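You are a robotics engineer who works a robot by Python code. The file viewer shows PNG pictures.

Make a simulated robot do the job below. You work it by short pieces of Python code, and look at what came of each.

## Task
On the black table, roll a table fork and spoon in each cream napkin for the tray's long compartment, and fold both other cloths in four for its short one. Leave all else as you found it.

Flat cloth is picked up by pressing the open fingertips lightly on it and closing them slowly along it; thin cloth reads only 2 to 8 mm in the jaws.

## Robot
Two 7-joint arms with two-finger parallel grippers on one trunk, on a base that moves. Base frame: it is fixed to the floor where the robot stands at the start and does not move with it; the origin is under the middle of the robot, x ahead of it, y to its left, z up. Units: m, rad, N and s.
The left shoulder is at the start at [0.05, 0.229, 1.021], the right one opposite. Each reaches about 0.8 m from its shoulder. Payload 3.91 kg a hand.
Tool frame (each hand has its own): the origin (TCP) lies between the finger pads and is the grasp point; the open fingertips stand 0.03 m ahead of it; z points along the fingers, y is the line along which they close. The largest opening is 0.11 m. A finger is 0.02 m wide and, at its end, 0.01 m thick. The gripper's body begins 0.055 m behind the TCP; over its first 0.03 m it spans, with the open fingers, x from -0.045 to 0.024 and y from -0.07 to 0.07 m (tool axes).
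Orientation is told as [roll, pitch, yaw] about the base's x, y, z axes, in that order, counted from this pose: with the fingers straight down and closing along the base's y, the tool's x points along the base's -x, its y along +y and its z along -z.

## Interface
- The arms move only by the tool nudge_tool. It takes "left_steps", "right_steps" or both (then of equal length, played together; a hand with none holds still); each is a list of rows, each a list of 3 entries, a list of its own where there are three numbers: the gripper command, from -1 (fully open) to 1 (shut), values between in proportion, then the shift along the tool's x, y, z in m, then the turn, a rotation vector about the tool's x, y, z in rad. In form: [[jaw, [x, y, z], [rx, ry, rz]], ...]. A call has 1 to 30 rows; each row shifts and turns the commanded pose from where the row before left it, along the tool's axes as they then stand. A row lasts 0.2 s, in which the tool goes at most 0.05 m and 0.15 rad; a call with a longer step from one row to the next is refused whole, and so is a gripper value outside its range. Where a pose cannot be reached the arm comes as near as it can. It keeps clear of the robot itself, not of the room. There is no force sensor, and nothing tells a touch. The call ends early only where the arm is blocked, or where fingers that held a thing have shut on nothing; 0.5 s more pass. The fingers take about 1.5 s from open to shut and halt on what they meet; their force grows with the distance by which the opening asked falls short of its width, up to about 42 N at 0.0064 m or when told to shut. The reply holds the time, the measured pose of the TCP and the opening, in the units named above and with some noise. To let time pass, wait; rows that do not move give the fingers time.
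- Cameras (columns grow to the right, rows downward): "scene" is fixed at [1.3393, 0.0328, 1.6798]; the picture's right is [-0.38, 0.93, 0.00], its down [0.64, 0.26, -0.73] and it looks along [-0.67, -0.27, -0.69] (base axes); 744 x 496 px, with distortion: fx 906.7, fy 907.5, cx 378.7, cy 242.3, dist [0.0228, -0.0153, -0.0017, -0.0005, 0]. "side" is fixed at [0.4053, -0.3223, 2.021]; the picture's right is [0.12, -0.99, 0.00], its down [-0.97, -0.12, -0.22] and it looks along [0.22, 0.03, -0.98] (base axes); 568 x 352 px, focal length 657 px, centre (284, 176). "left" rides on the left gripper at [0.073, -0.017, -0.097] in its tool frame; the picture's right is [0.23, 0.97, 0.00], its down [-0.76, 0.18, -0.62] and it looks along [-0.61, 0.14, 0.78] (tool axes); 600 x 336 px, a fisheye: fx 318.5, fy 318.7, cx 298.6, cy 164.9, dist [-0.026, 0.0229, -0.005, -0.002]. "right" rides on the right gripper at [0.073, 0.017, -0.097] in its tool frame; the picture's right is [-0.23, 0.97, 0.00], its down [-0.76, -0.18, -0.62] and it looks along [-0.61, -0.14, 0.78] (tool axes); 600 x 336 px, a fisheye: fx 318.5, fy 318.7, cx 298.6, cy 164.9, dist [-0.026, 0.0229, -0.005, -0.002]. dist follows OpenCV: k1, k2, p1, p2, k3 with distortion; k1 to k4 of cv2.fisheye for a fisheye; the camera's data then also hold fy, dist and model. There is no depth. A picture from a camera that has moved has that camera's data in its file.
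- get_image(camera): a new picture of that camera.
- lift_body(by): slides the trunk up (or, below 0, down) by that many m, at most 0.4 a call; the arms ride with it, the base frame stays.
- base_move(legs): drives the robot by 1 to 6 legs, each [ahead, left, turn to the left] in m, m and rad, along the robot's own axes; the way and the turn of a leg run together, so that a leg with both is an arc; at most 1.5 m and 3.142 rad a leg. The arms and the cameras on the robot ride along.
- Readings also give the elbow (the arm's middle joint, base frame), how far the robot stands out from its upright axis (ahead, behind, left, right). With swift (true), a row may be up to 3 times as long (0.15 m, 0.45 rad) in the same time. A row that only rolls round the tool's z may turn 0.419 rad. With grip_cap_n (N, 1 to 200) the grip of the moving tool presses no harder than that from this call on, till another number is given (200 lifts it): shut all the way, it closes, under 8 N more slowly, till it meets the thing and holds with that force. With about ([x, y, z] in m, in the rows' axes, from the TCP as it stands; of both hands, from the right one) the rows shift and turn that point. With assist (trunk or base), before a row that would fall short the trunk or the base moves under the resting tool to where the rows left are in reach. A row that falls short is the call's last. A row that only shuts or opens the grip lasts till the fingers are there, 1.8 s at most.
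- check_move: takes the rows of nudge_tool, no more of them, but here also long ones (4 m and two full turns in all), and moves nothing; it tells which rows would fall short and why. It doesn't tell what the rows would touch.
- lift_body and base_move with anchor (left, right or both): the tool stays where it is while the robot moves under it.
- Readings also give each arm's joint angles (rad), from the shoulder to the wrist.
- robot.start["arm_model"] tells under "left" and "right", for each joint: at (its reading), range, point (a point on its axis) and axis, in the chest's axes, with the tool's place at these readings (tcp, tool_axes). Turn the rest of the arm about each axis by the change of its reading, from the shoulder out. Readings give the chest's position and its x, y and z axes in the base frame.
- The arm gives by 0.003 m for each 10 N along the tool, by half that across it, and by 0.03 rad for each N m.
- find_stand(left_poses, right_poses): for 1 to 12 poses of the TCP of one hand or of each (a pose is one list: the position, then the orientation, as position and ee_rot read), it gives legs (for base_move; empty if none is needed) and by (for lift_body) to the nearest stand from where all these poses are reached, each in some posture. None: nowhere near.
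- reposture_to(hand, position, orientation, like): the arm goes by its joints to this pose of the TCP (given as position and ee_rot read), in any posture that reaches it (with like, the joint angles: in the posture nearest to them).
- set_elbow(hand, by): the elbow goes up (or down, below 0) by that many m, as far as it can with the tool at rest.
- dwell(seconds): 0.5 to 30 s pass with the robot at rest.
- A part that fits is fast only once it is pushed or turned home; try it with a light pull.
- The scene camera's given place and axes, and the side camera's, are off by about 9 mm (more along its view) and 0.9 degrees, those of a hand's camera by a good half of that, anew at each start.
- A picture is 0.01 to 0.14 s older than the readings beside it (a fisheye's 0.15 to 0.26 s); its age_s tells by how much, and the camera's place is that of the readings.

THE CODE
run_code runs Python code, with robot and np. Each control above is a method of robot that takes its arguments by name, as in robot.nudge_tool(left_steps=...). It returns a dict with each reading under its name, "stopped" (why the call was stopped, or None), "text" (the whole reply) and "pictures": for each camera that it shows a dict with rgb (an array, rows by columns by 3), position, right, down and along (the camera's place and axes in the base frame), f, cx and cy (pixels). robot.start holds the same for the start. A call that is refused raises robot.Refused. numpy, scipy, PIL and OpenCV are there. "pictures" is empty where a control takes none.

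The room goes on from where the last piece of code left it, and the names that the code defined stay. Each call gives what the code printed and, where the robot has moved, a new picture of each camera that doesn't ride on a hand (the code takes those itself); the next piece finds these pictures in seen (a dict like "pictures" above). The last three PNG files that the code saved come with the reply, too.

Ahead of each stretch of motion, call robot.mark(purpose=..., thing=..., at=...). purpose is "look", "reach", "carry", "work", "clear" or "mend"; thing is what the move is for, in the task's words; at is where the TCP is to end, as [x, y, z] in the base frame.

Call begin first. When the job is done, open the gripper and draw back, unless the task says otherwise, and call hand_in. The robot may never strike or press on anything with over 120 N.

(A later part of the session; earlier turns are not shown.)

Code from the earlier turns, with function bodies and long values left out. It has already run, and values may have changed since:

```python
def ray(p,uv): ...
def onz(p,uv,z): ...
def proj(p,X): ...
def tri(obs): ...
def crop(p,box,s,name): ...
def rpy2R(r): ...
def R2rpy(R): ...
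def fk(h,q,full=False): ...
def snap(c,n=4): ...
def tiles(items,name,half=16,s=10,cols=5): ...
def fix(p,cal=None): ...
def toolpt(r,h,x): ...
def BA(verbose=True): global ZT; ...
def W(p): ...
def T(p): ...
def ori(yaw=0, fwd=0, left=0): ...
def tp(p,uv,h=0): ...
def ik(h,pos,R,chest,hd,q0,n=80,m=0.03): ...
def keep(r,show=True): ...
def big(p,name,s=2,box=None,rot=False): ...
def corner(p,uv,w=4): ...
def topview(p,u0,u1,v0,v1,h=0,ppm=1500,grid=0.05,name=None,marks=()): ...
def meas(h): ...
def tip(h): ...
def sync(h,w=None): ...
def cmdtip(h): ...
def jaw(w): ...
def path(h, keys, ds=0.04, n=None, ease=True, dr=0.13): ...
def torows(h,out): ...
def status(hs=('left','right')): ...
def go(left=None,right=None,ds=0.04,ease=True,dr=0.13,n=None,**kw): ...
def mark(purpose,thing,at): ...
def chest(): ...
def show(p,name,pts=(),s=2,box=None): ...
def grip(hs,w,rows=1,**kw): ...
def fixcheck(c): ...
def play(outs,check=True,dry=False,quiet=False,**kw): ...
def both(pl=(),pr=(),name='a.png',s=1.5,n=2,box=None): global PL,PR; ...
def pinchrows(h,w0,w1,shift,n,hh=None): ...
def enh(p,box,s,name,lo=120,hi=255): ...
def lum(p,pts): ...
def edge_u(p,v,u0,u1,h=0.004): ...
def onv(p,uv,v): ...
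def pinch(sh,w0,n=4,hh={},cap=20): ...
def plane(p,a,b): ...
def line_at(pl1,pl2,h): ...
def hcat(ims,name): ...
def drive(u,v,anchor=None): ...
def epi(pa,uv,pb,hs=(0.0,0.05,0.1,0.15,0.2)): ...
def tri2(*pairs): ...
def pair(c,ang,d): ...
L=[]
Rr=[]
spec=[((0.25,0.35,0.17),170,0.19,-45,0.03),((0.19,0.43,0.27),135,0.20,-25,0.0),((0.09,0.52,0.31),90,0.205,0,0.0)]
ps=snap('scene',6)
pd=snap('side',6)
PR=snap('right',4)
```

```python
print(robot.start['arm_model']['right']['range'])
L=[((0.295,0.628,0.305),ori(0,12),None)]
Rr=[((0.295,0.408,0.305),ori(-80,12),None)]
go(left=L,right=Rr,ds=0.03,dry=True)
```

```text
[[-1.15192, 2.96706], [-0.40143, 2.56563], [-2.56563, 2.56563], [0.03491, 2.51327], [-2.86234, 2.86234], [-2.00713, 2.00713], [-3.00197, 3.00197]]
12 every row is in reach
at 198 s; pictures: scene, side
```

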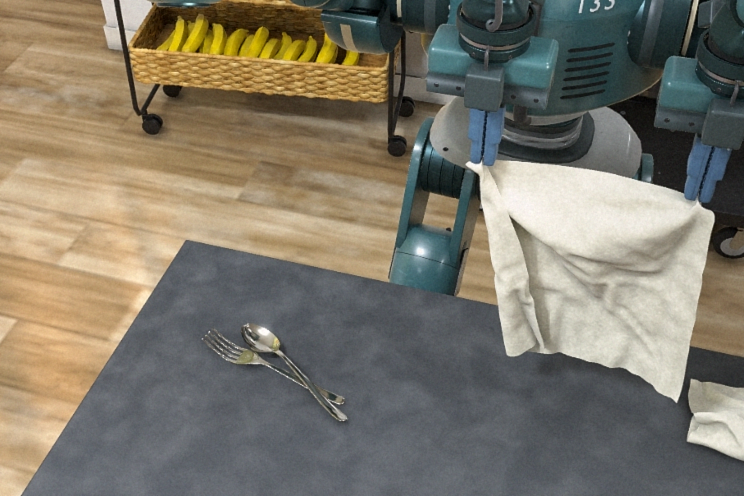

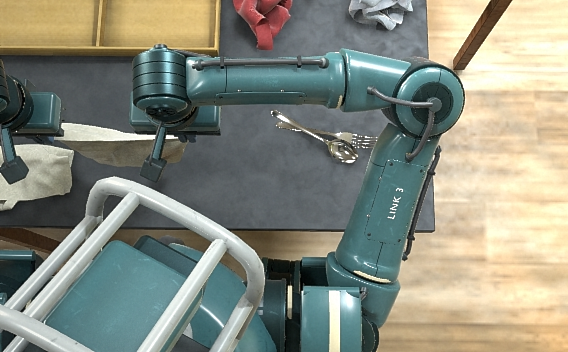

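```python
def curve3(pa,ptsa,pb,ptsb):
    # for each pixel in a find the best match on polyline b
    B=np.array(ptsb,float); dense=np.concatenate([np.linspace(B[i],B[i+1],60) for i in range(len(B)-1)])
    out=[];fa=fix(pa);fb=fix(pb)
    for a in ptsa:
        best=None
        for b in dense:
            x,res=tri([(fa,a),(fb,b)])
            if best is None or res[0]<best[0]: best=(res[0],T(x))
        out.append(best[1]); print(np.round(best[1],4),best[0])
    return np.array(out)
sa=[(350+x/3,80+y/3) for x,y in [(445,241),(560,246),(680,261),(790,280),(900,310),(1000,340)]]
sb=[(x/6,90+y/6) for x,y in [(330,298),(400,303),(600,306),(800,303),(1000,298),(1065,293)]]
E=curve3(ps,sa,pd,sb)
pts=np.vstack([tip('right'),E,tip('left')]);print(np.linalg.norm(np.diff(pts,axis=0),axis=1).sum())
```

```text
[0.0871 0.4326 0.3057] 0.0007
[0.0838 0.4693 0.3091] 0.0
[0.0822 0.5085 0.3103] 0.0002
[0.0814 0.5437 0.3097] 0.0
[0.0826 0.5792 0.3062] 0.0001
[0.0846 0.6113 0.3028] 0.0001
0.20971940171957337
at 198 s; pictures: none, as the robot has not moved
```

```python
for h in (0.02,0.03,0.04,0.05):
    print(h,'scene BR',tp(ps,(450+345/6,130+1355/6),h),'tip',tp(ps,(450+565/6,130+1310/6),h),'mid',tp(ps,(450+480/6,130+1325/6),h),'BL',tp(ps,(676.7,402.7),h))
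    print('   side',tp(pd,(1085/6,90+430/6),h),'right',tp(PR,(270+300/4,95/4),h),tp(PR,(270+470/4,25/4),h))
PL=snap('left',4)
show(PL,'a.png',s=4,box=(0,0,330,170))
import PIL.Image as I
im=ps['rgb'][150:370,455:575].astype(float)
im=np.clip((im-120)*2.0,0,255).astype(np.uint8)
I.fromarray(im).resize((120*7,220*7),I.LANCZOS).save('b.png')
```

```text
0.02 scene BR [[0.0961 0.4702 0.02  ]] tip [[0.0724 0.5106 0.02  ]] mid [[0.081  0.4948 0.02  ]] BL [[0.1097 0.6683 0.02  ]]
   side [[0.1217 0.4756 0.02  ]] right [[0.1245 0.4712 0.02  ]] [[0.1093 0.5318 0.02  ]]
0.03 scene BR [[0.1043 0.4707 0.03  ]] tip [[0.0809 0.5107 0.03  ]] mid [[0.0893 0.4951 0.03  ]] BL [[0.1177 0.6666 0.03  ]]
   side [[0.1193 0.4739 0.03  ]] right [[0.1219 0.4704 0.03  ]] [[0.107  0.5295 0.03  ]]
0.04 scene BR [[0.1124 0.4713 0.04  ]] tip [[0.0893 0.5108 0.04  ]] mid [[0.0977 0.4954 0.04  ]] BL [[0.1257 0.6648 0.04  ]]
   side [[0.1169 0.4722 0.04  ]] right [[0.1193 0.4695 0.04  ]] [[0.1048 0.5272 0.04  ]]
0.05 scene BR [[0.1206 0.4718 0.05  ]] tip [[0.0977 0.5109 0.05  ]] mid [[0.106  0.4956 0.05  ]] BL [[0.1337 0.6631 0.05  ]]
   side [[0.1145 0.4705 0.05  ]] right [[0.1167 0.4687 0.05  ]] [[0.1025 0.5249 0.05  ]]
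at 198 s; pictures: a.png, b.png
```

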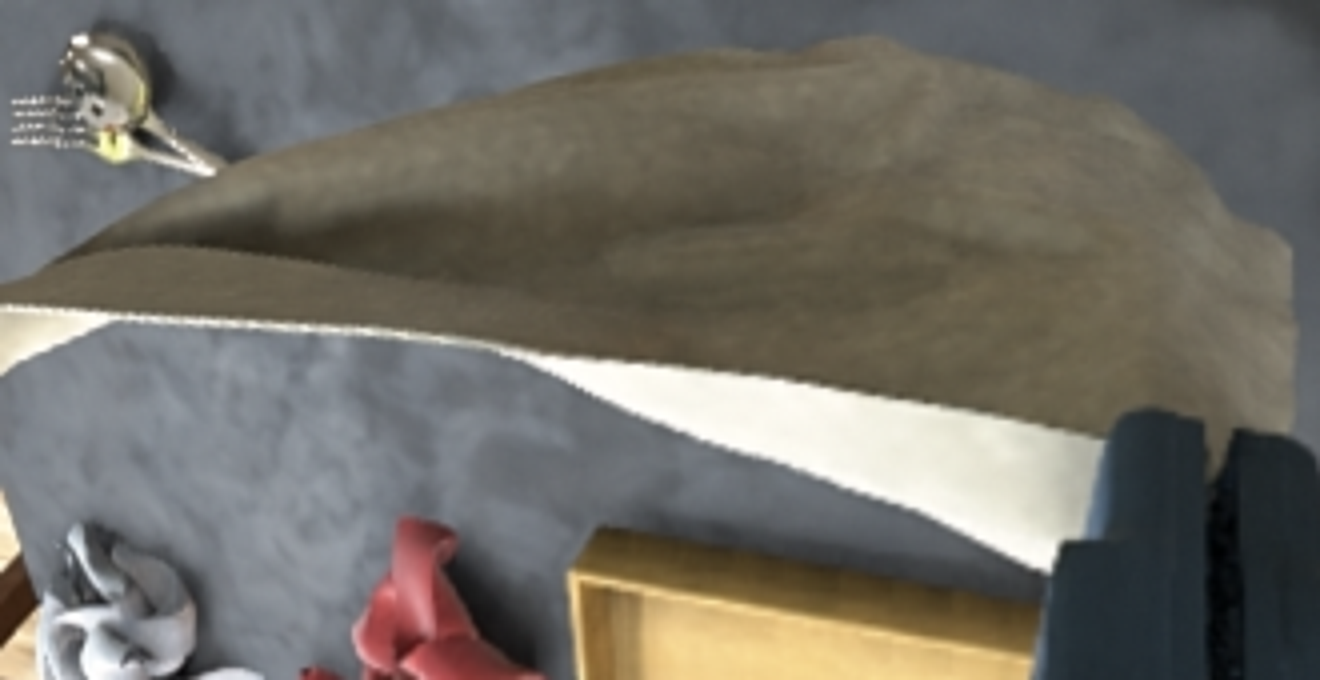

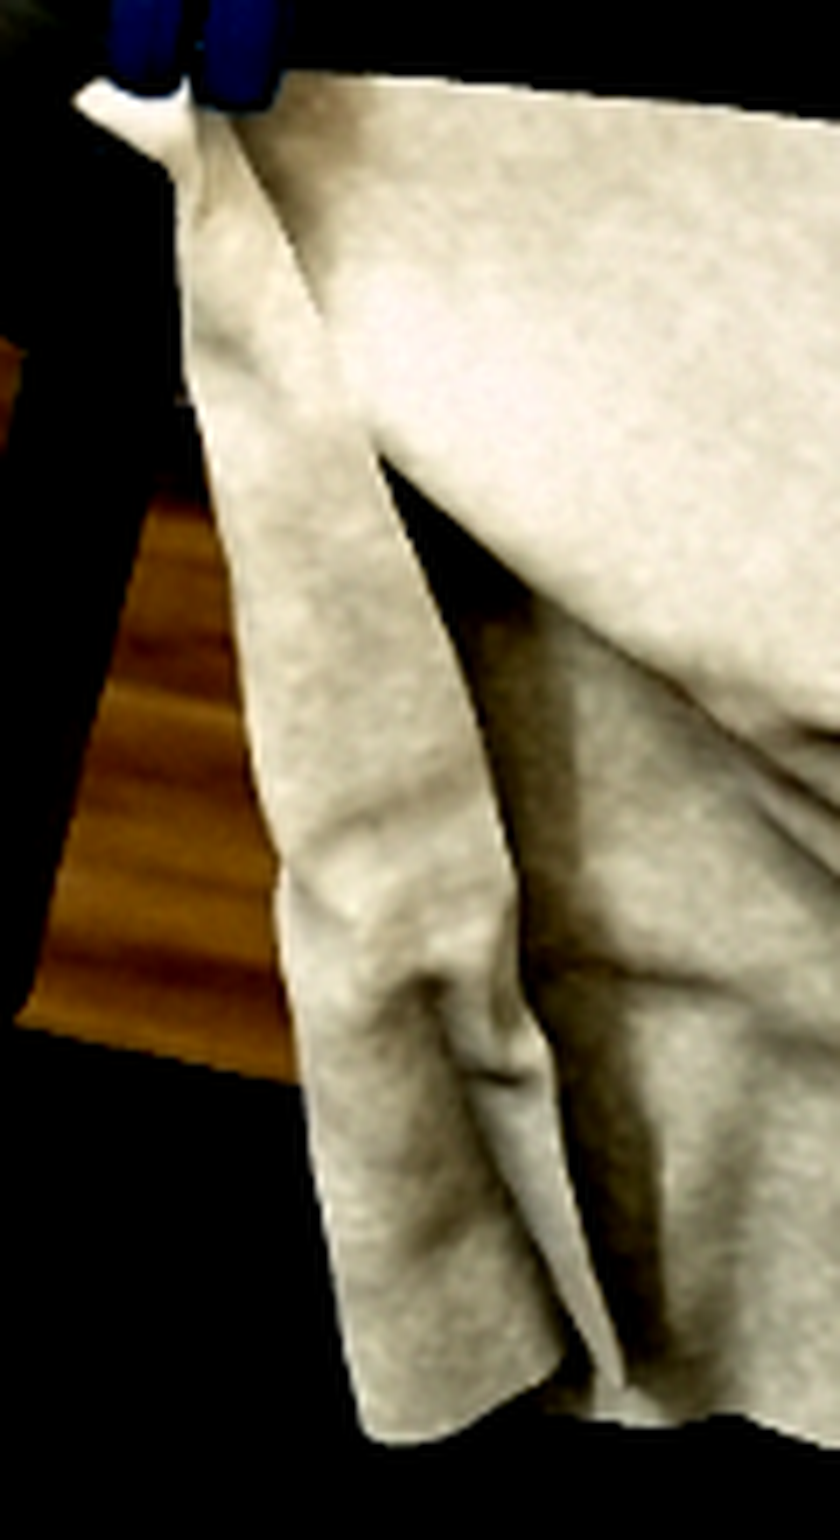

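```python
L=[((0.28,0.6225,0.31),ori(0,10),None)]
Rr=[((0.28,0.4175,0.31),ori(-85,10),None)]
go(left=L,right=Rr,ds=0.03)
ps=snap('scene',4); show(ps,'scene.png',s=3,box=(350,150,744,496))
both()
```

```text
t 200.9 rows 13
left tip [0.2798 0.6227 0.3093] meas-cmd mm [-0.2  0.2 -0.7] rot [-0.002 -0.     0.001] w 0.0017 q [2.07, 0.705, -1.689, 1.616, 1.82, -1.651, 0.911]
right tip [0.2807 0.417  0.3093] meas-cmd mm [ 0.7 -0.5 -0.7] rot [0.001 0.001 0.003] w 0.0017 q [2.091, 0.218, -1.73, 1.365, 1.92, -1.562, 2.595]
at 202 s; pictures: scene, side, scene.png, a.png
```

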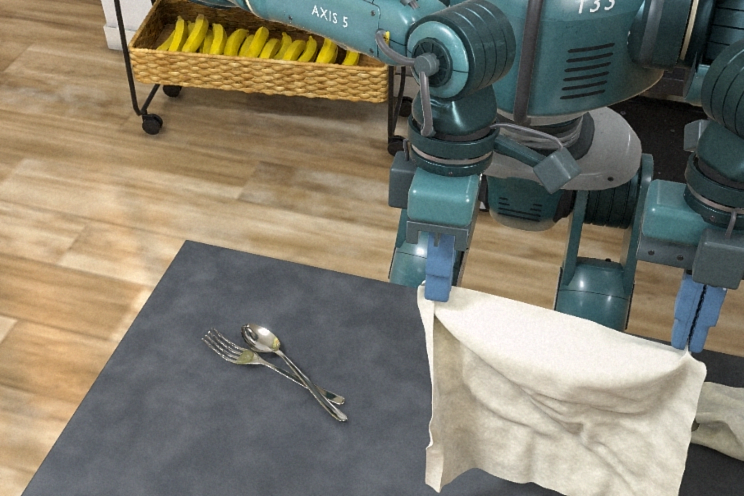

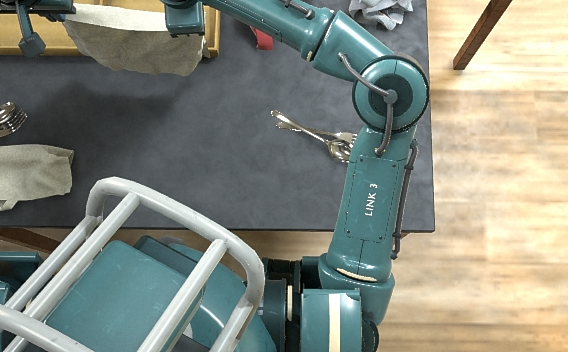

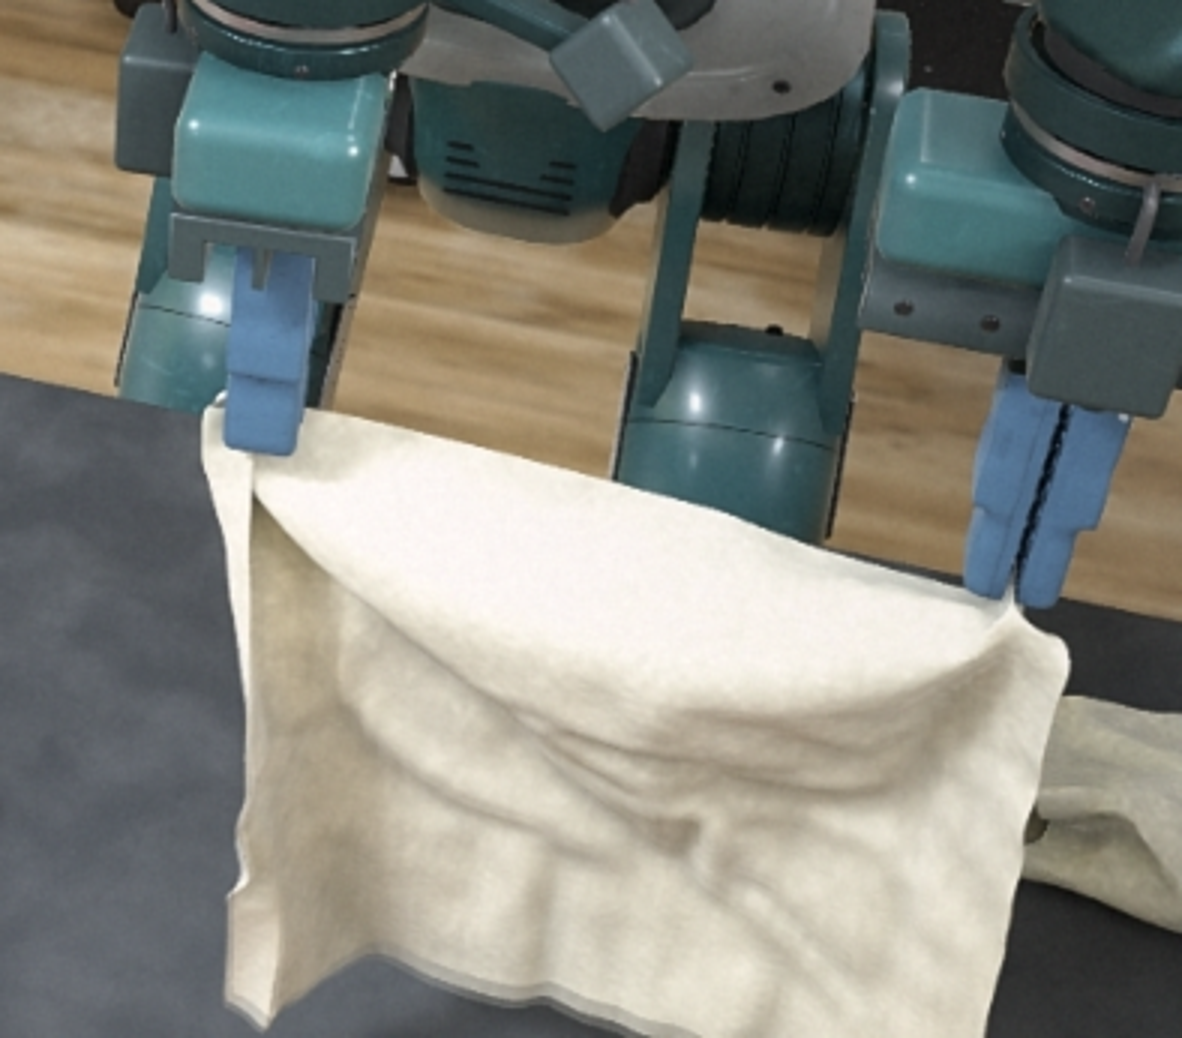

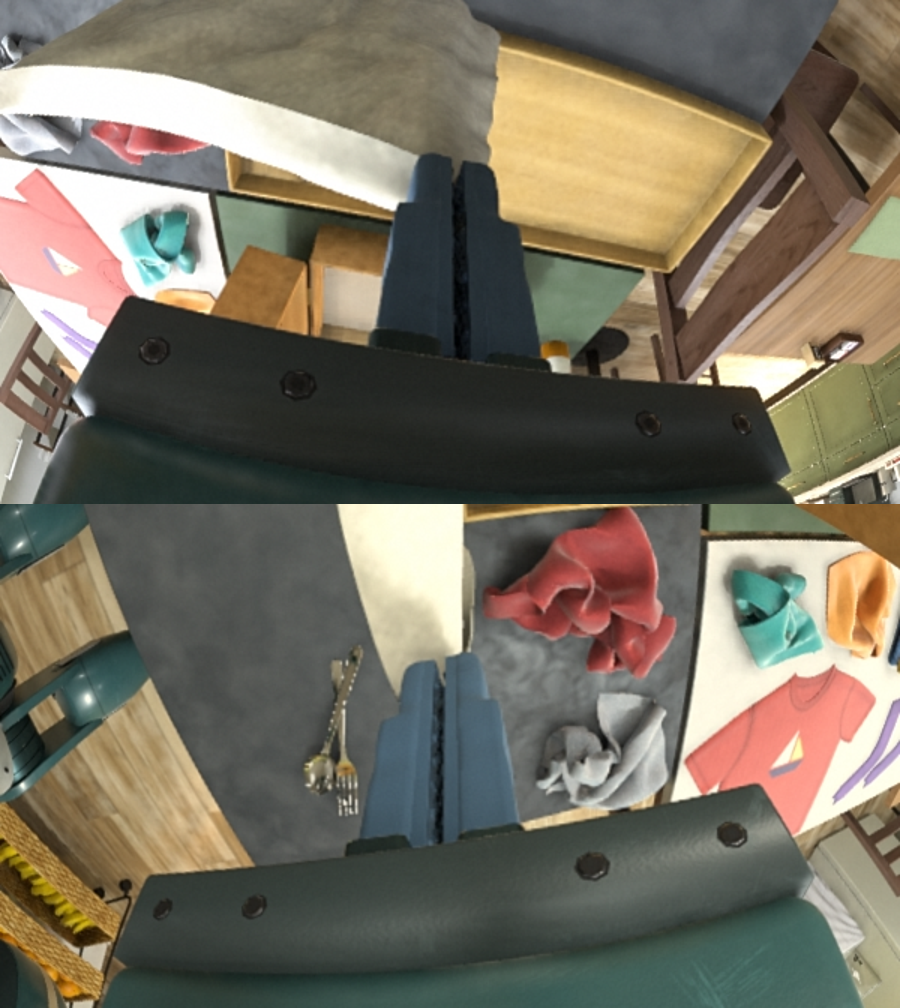

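```python
def lay_keys(v0,v1,yaw0,yaw1):
    prof=[(0.285,0.262,10),(0.225,0.205,8),(0.15,0.13,5),(0.085,0.06,0),(0.045,0.018,0),(0.032,0.008,0)]
    n=len(prof)
    return [((u,v0+(v1-v0)*min(1,(i+1)/3),h),ori(yaw0+(yaw1-yaw0)*(i+1)/n,f),None) for i,(u,h,f) in enumerate(prof)]
L=lay_keys(0.6225,0.6245,0,0); Rr=lay_keys(0.4175,0.4135,-85,-70)
c=go(left=L,right=Rr,ds=0.035,dry=True)
```

```text
13 every row is in reach
at 202 s; pictures: scene, side
```

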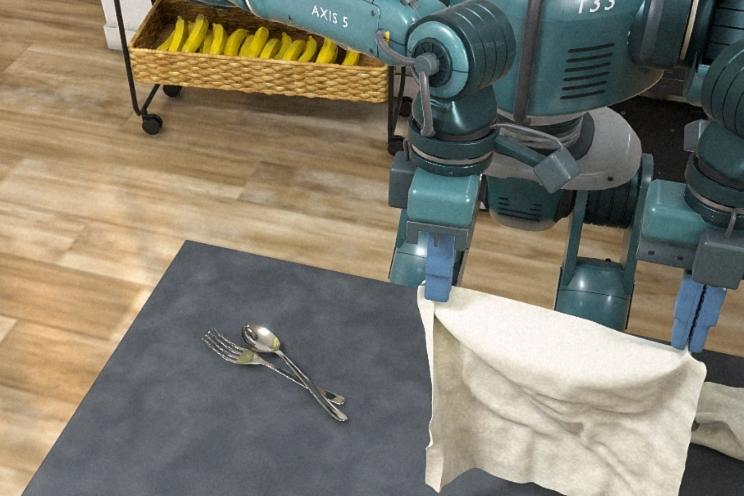

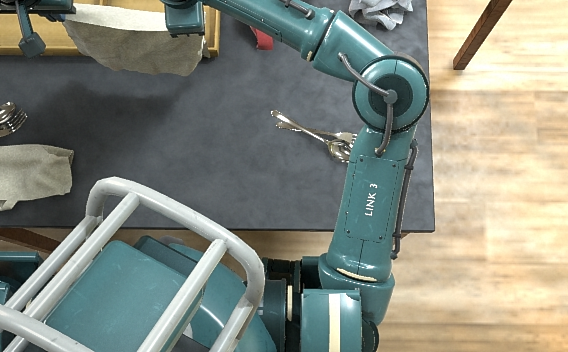

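```python
prof=[(0.272,0.258,10,-0.014),(0.212,0.20,8,-0.010),(0.145,0.128,5,-0.004),(0.085,0.06,0,0),(0.048,0.018,0,0),(0.036,0.008,0,0)]
L=[((u,0.6245+dv,h),ori(0,f),None) for u,h,f,dv in prof]
Rr=[((u,0.4145+dv,h),ori(-85+2.5*i,f),None) for i,(u,h,f,dv) in enumerate(prof)]
mark('carry','cream napkin',(0.036,0.6245,0.008))
go(left=L,right=Rr,ds=0.03)
ps=snap('scene',4); show(ps,'scene.png',s=3,box=(300,200,744,496))
both()
```

```text
t 206.5 rows 15
left tip [0.0355 0.6236 0.0079] meas-cmd mm [-0.5 -0.9 -0.1] rot [ 0.     0.002 -0.   ] w 0.0017 q [1.559, 0.956, -2.115, 2.466, 1.117, -1.241, 1.593]
right tip [0.0361 0.415  0.0078] meas-cmd mm [ 0.1  0.5 -0.2] rot [ 0.002  0.001 -0.006] w 0.0017 q [0.902, 0.328, -1.445, 2.178, 0.981, -1.826, 2.998]
at 207 s; pictures: scene, side, scene.png, a.png
```

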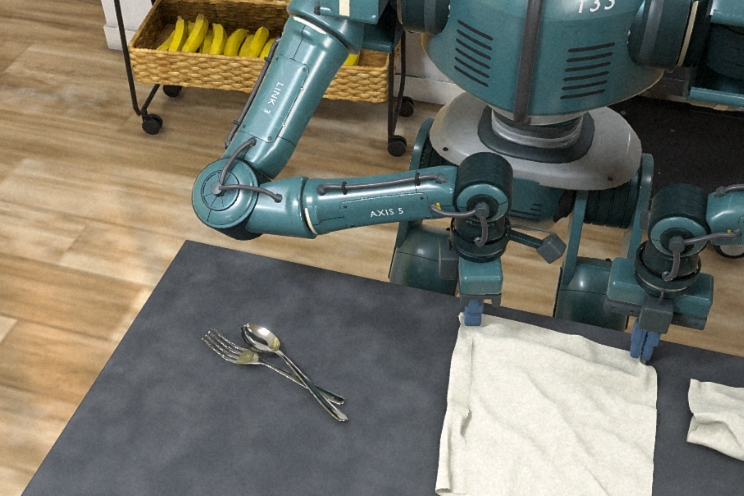

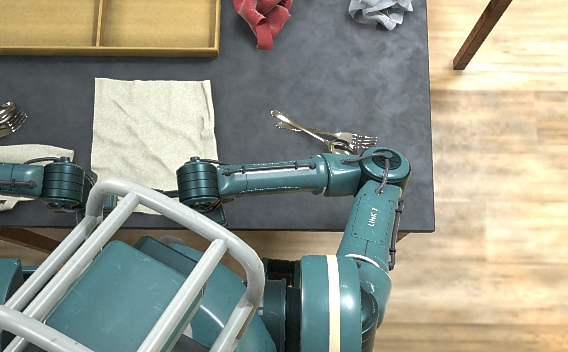

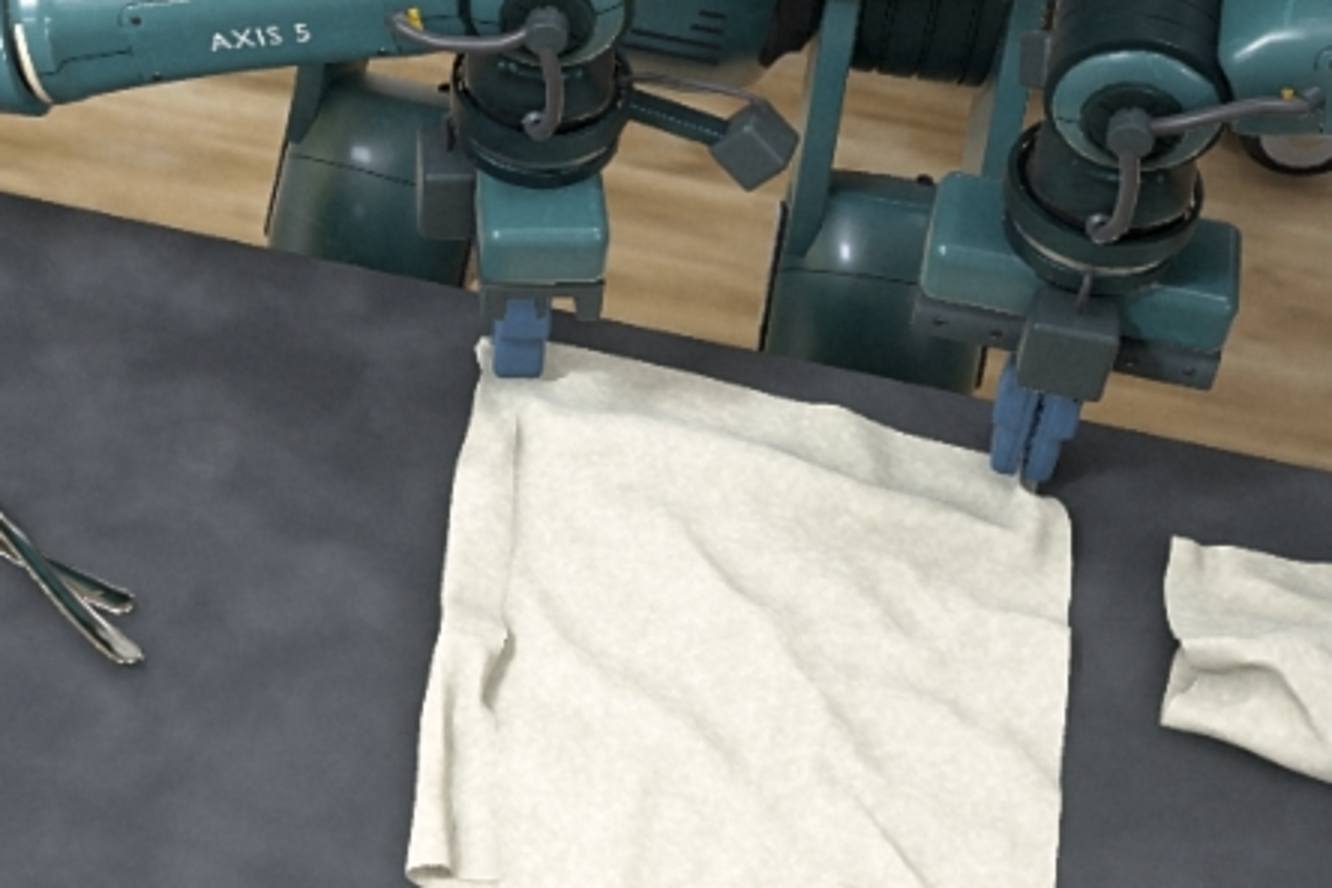

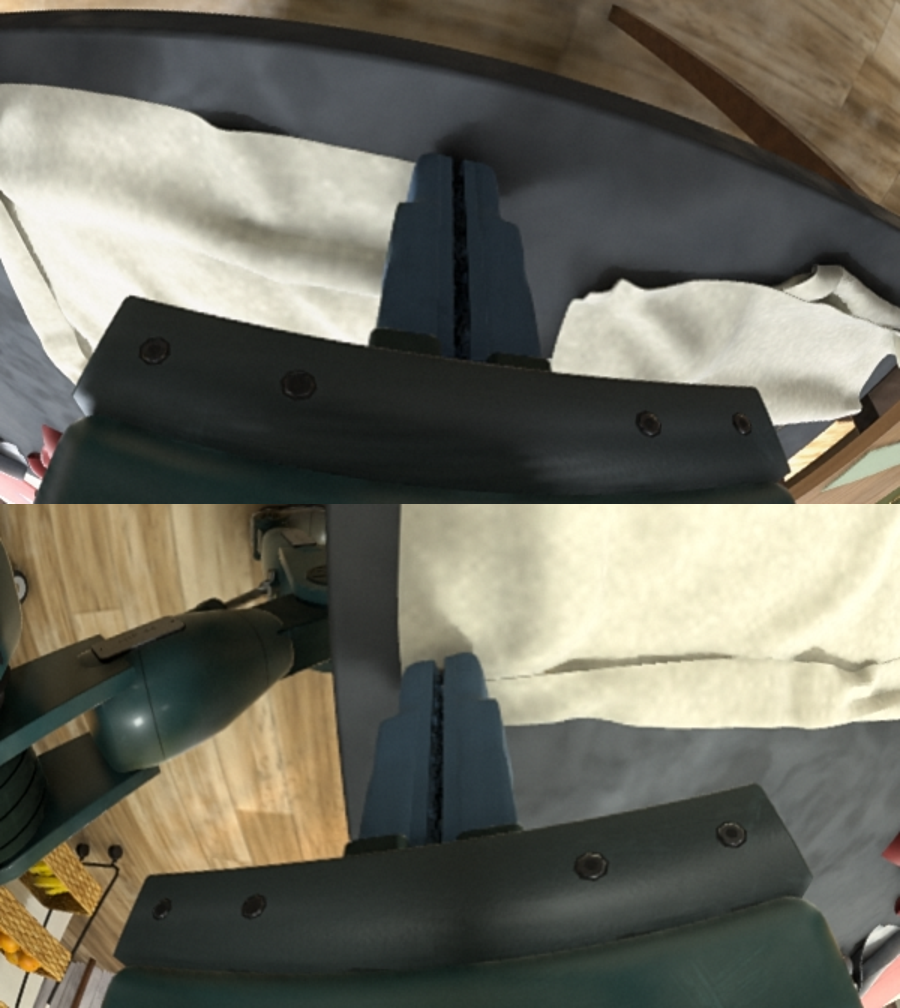

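```python
pd=snap('side',6); ps=snap('scene',6)
a=topview(pd,0.0,0.36,0.05,0.72,h=0.002,ppm=2000,grid=0.05,name='a.png')
b=topview(ps,0.0,0.30,0.05,0.72,h=0.002,ppm=2000,grid=0.05,name='b.png')
show(ps,'scene.png',s=7,box=(190,300,370,440))
```

```text
at 207 s; pictures: a.png, b.png, scene.png
```

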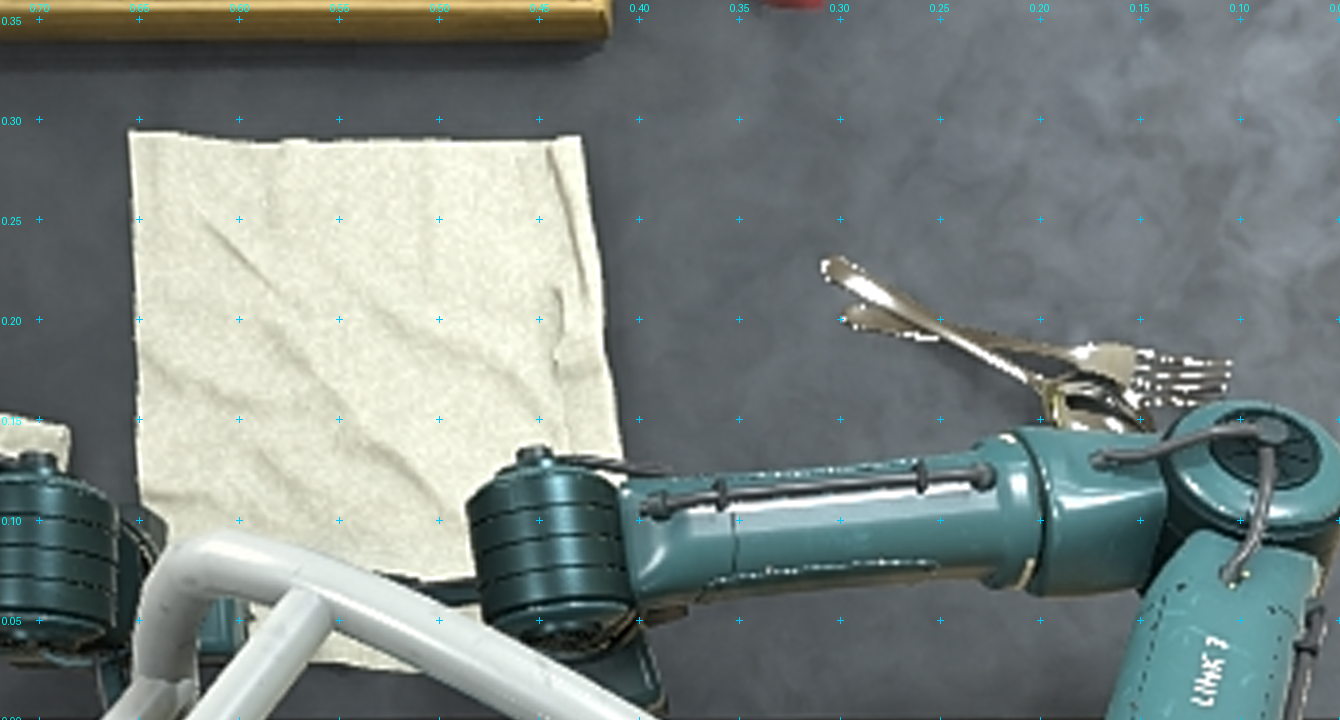

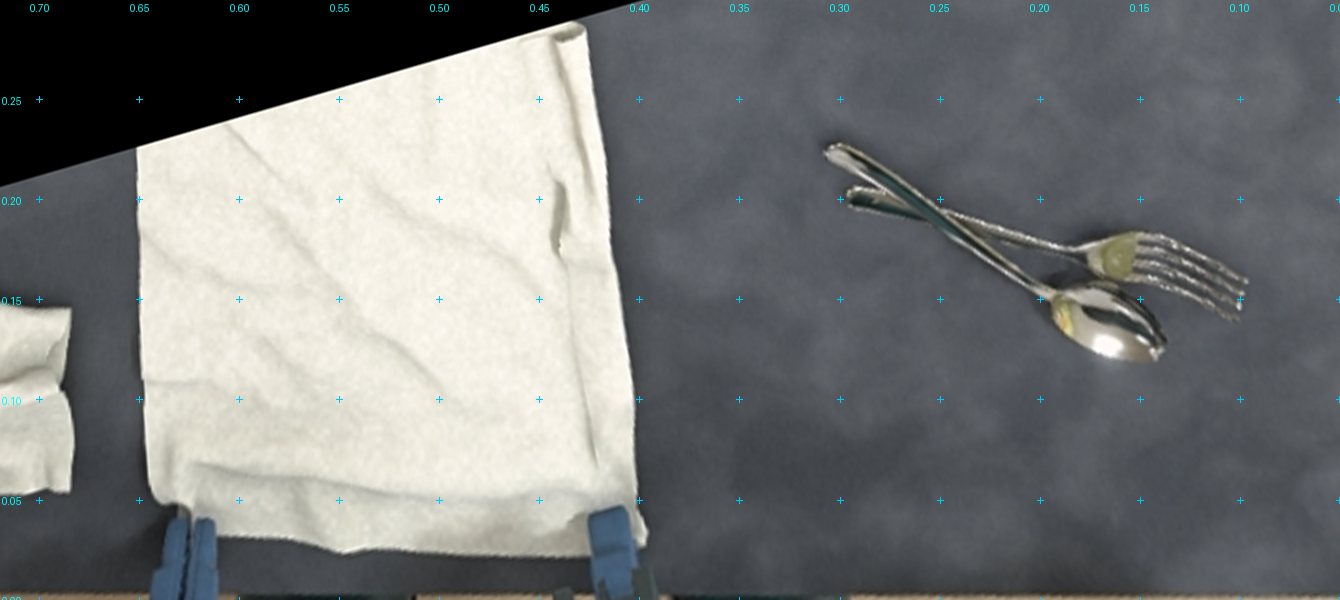

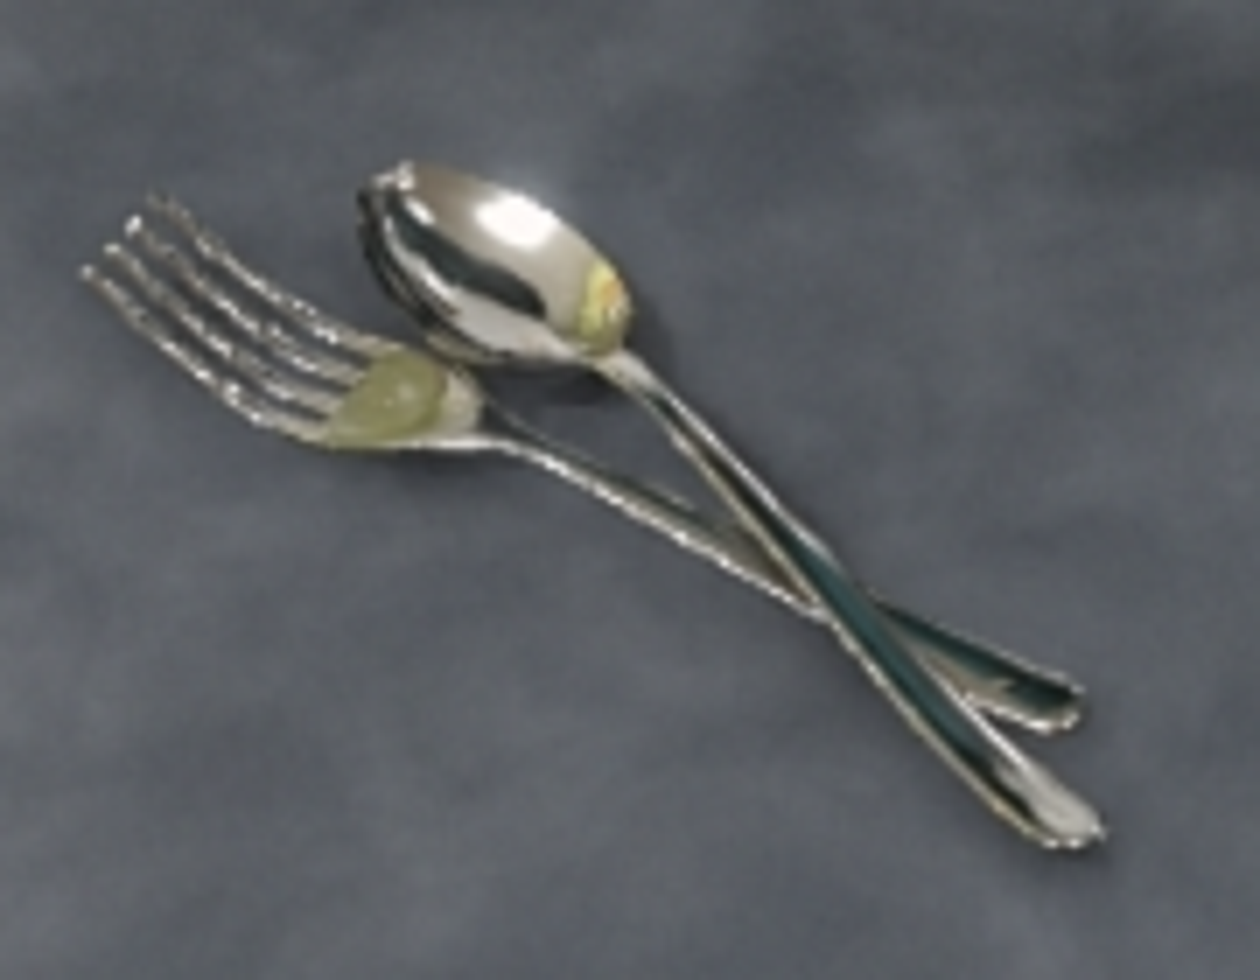

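```python
mark('clear','cream napkin',(0.036,0.632,0.03))
go(left=[((0.036,0.631,0.008),None,0.022)],right=[((0.034,0.4125,0.009),None,0.02)],n=3)
mark('reach','cream napkin',(0.215,0.445,0.035))
L=[((0.05,0.634,0.04),None,0.026),((0.19,0.634,0.05),None,0.026),((0.25,0.632,0.03),None,0.026)]
Rr=[((0.045,0.413,0.04),None,0.03),((0.15,0.43,0.055),ori(-75),0.07),((0.215,0.445,0.045),ori(-75),0.095)]
go(left=L,right=Rr,ds=0.035)
both()
ps=snap('scene',4); show(ps,'scene.png',s=3,box=(300,200,744,496))
```

```text
t 207.7 rows 3
left tip [0.0358 0.6302 0.008 ] meas-cmd mm [-0.2 -0.8  0. ] rot [ 0.     0.002 -0.   ] w 0.0221 q [1.564, 0.988, -2.122, 2.47, 1.115, -1.239, 1.564]
right tip [0.0345 0.413  0.008 ] meas-cmd mm [ 0.5  0.5 -1. ] rot [0.003 0.001 0.002] w 0.0195 q [0.902, 0.333, -1.445, 2.189, 0.981, -1.826, 2.995]
t 209.7 rows 8
left tip [0.2491 0.6316 0.0295] meas-cmd mm [-0.9 -0.4 -0.5] rot [ 0.     0.002 -0.   ] w 0.0261 q [1.618, 0.73, -1.946, 1.707, 1.562, -1.227, 0.974]
right tip [0.2157 0.446  0.0443] meas-cmd mm [ 0.7  1.  -0.7] rot [ 0.002  0.001 -0.001] w 0.095 q [1.122, 0.175, -1.274, 1.55, 1.119, -1.752, 2.574]
at 210 s; pictures: scene, side, a.png, scene.png
```

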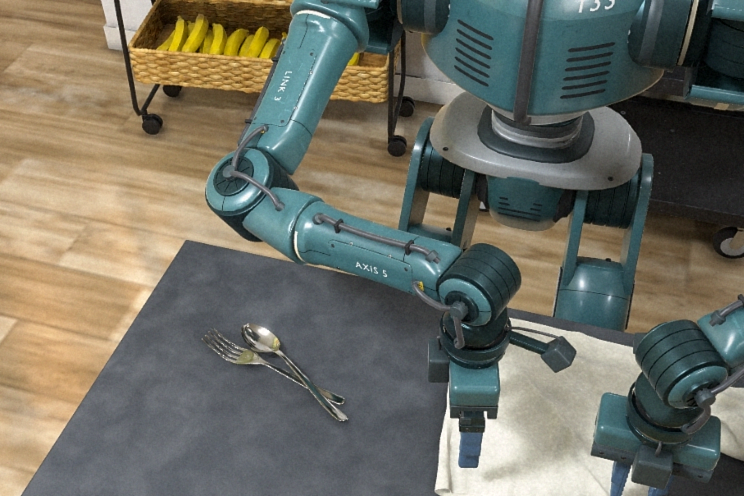

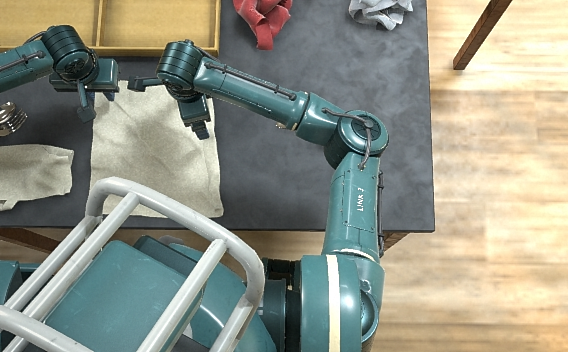

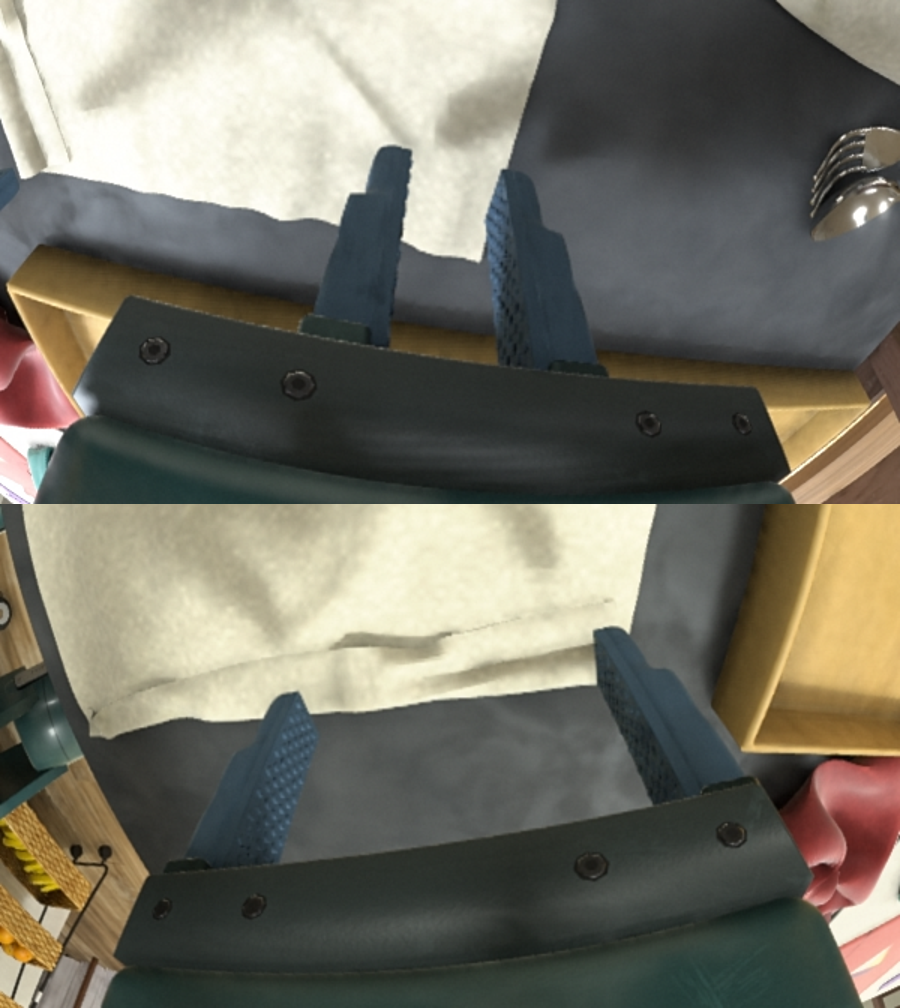

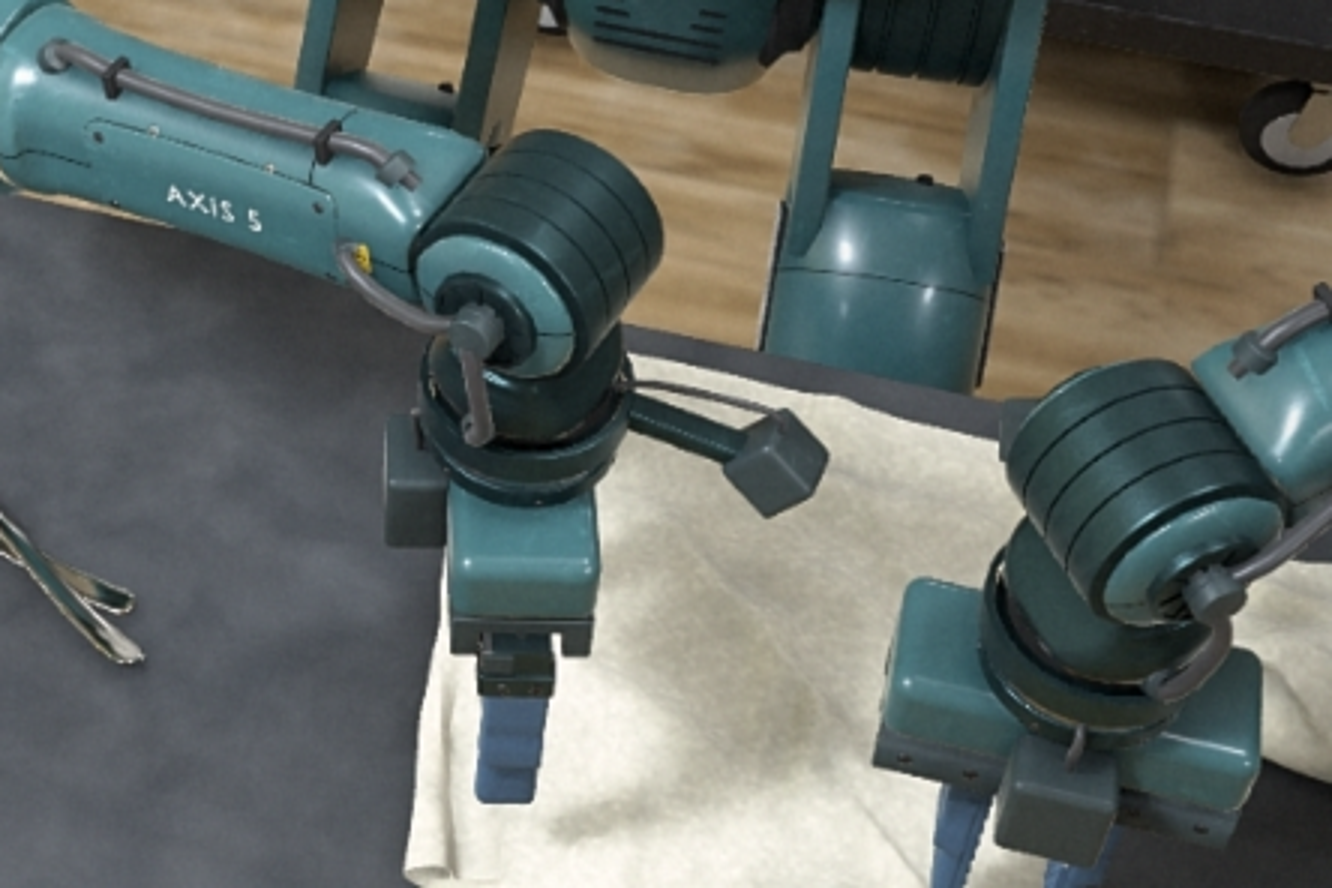

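```python
PR=snap('right',5)
a=topview(PR,0.0,0.32,0.36,0.54,h=0.003,ppm=4000,grid=0.02,name='a.png')
for px in [(612,600),(560,608),(450,632),(400,645),(340,646),(250,662),(170,682),(95,712)]:
    print(px,tp(PR,(px[0]/1.5,(px[1]-504)/1.5),0.003))
```

```text
(612, 600) [[0.2785 0.4642 0.003 ]]
(560, 608) [[0.258  0.4588 0.003 ]]
(450, 632) [[0.2162 0.4461 0.003 ]]
(400, 645) [[0.1966 0.4399 0.003 ]]
(340, 646) [[0.1723 0.4393 0.003 ]]
(250, 662) [[0.1314 0.4325 0.003 ]]
(170, 682) [[0.0868 0.4235 0.003 ]]
(95, 712) [[0.029  0.4069 0.003 ]]
at 210 s; pictures: a.png
```

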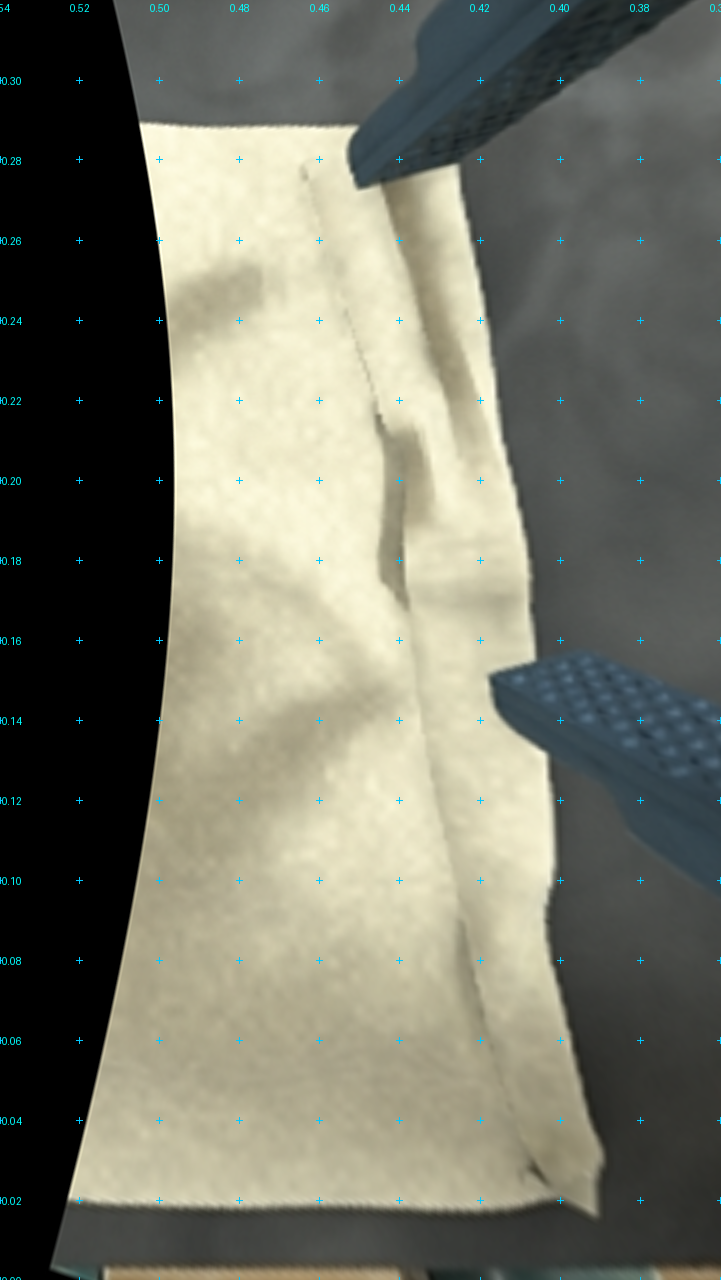

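```python
mark('work','cream napkin',(0.218,0.355,0.006))
go(left=[((0.25,0.630,0.0026),None,0.026)],right=[((0.2095,0.4465,0.0048),ori(-76.6),0.095)],ds=0.018)
go(right=[((0.218,0.357,0.0050),ori(-87),0.095)],ds=0.02)
both()
ps=snap('scene',3); show(ps,'scene.png',s=3,box=(300,200,744,496))
```

```text
t 210.8 rows 4
left tip [0.2495 0.6293 0.0037] meas-cmd mm [-0.5 -0.7  1.1] rot [ 0.    -0.002  0.001] w 0.0261 q [1.583, 0.702, -1.984, 1.674, 1.536, -1.166, 0.983]
right tip [0.2099 0.4477 0.0055] meas-cmd mm [0.4 1.2 0.7] rot [0.002 0.    0.001] w 0.095 q [1.058, 0.173, -1.314, 1.525, 1.058, -1.688, 2.587]
t 212.6 rows 6
right tip [0.2186 0.3592 0.0055] meas-cmd mm [0.6 2.2 0.5] rot [ 0.003  0.003 -0.002] w 0.095 q [1.019, 0.421, -1.248, 1.679, 1.086, -1.689, 2.663]
at 213 s; pictures: scene, side, a.png, scene.png
```

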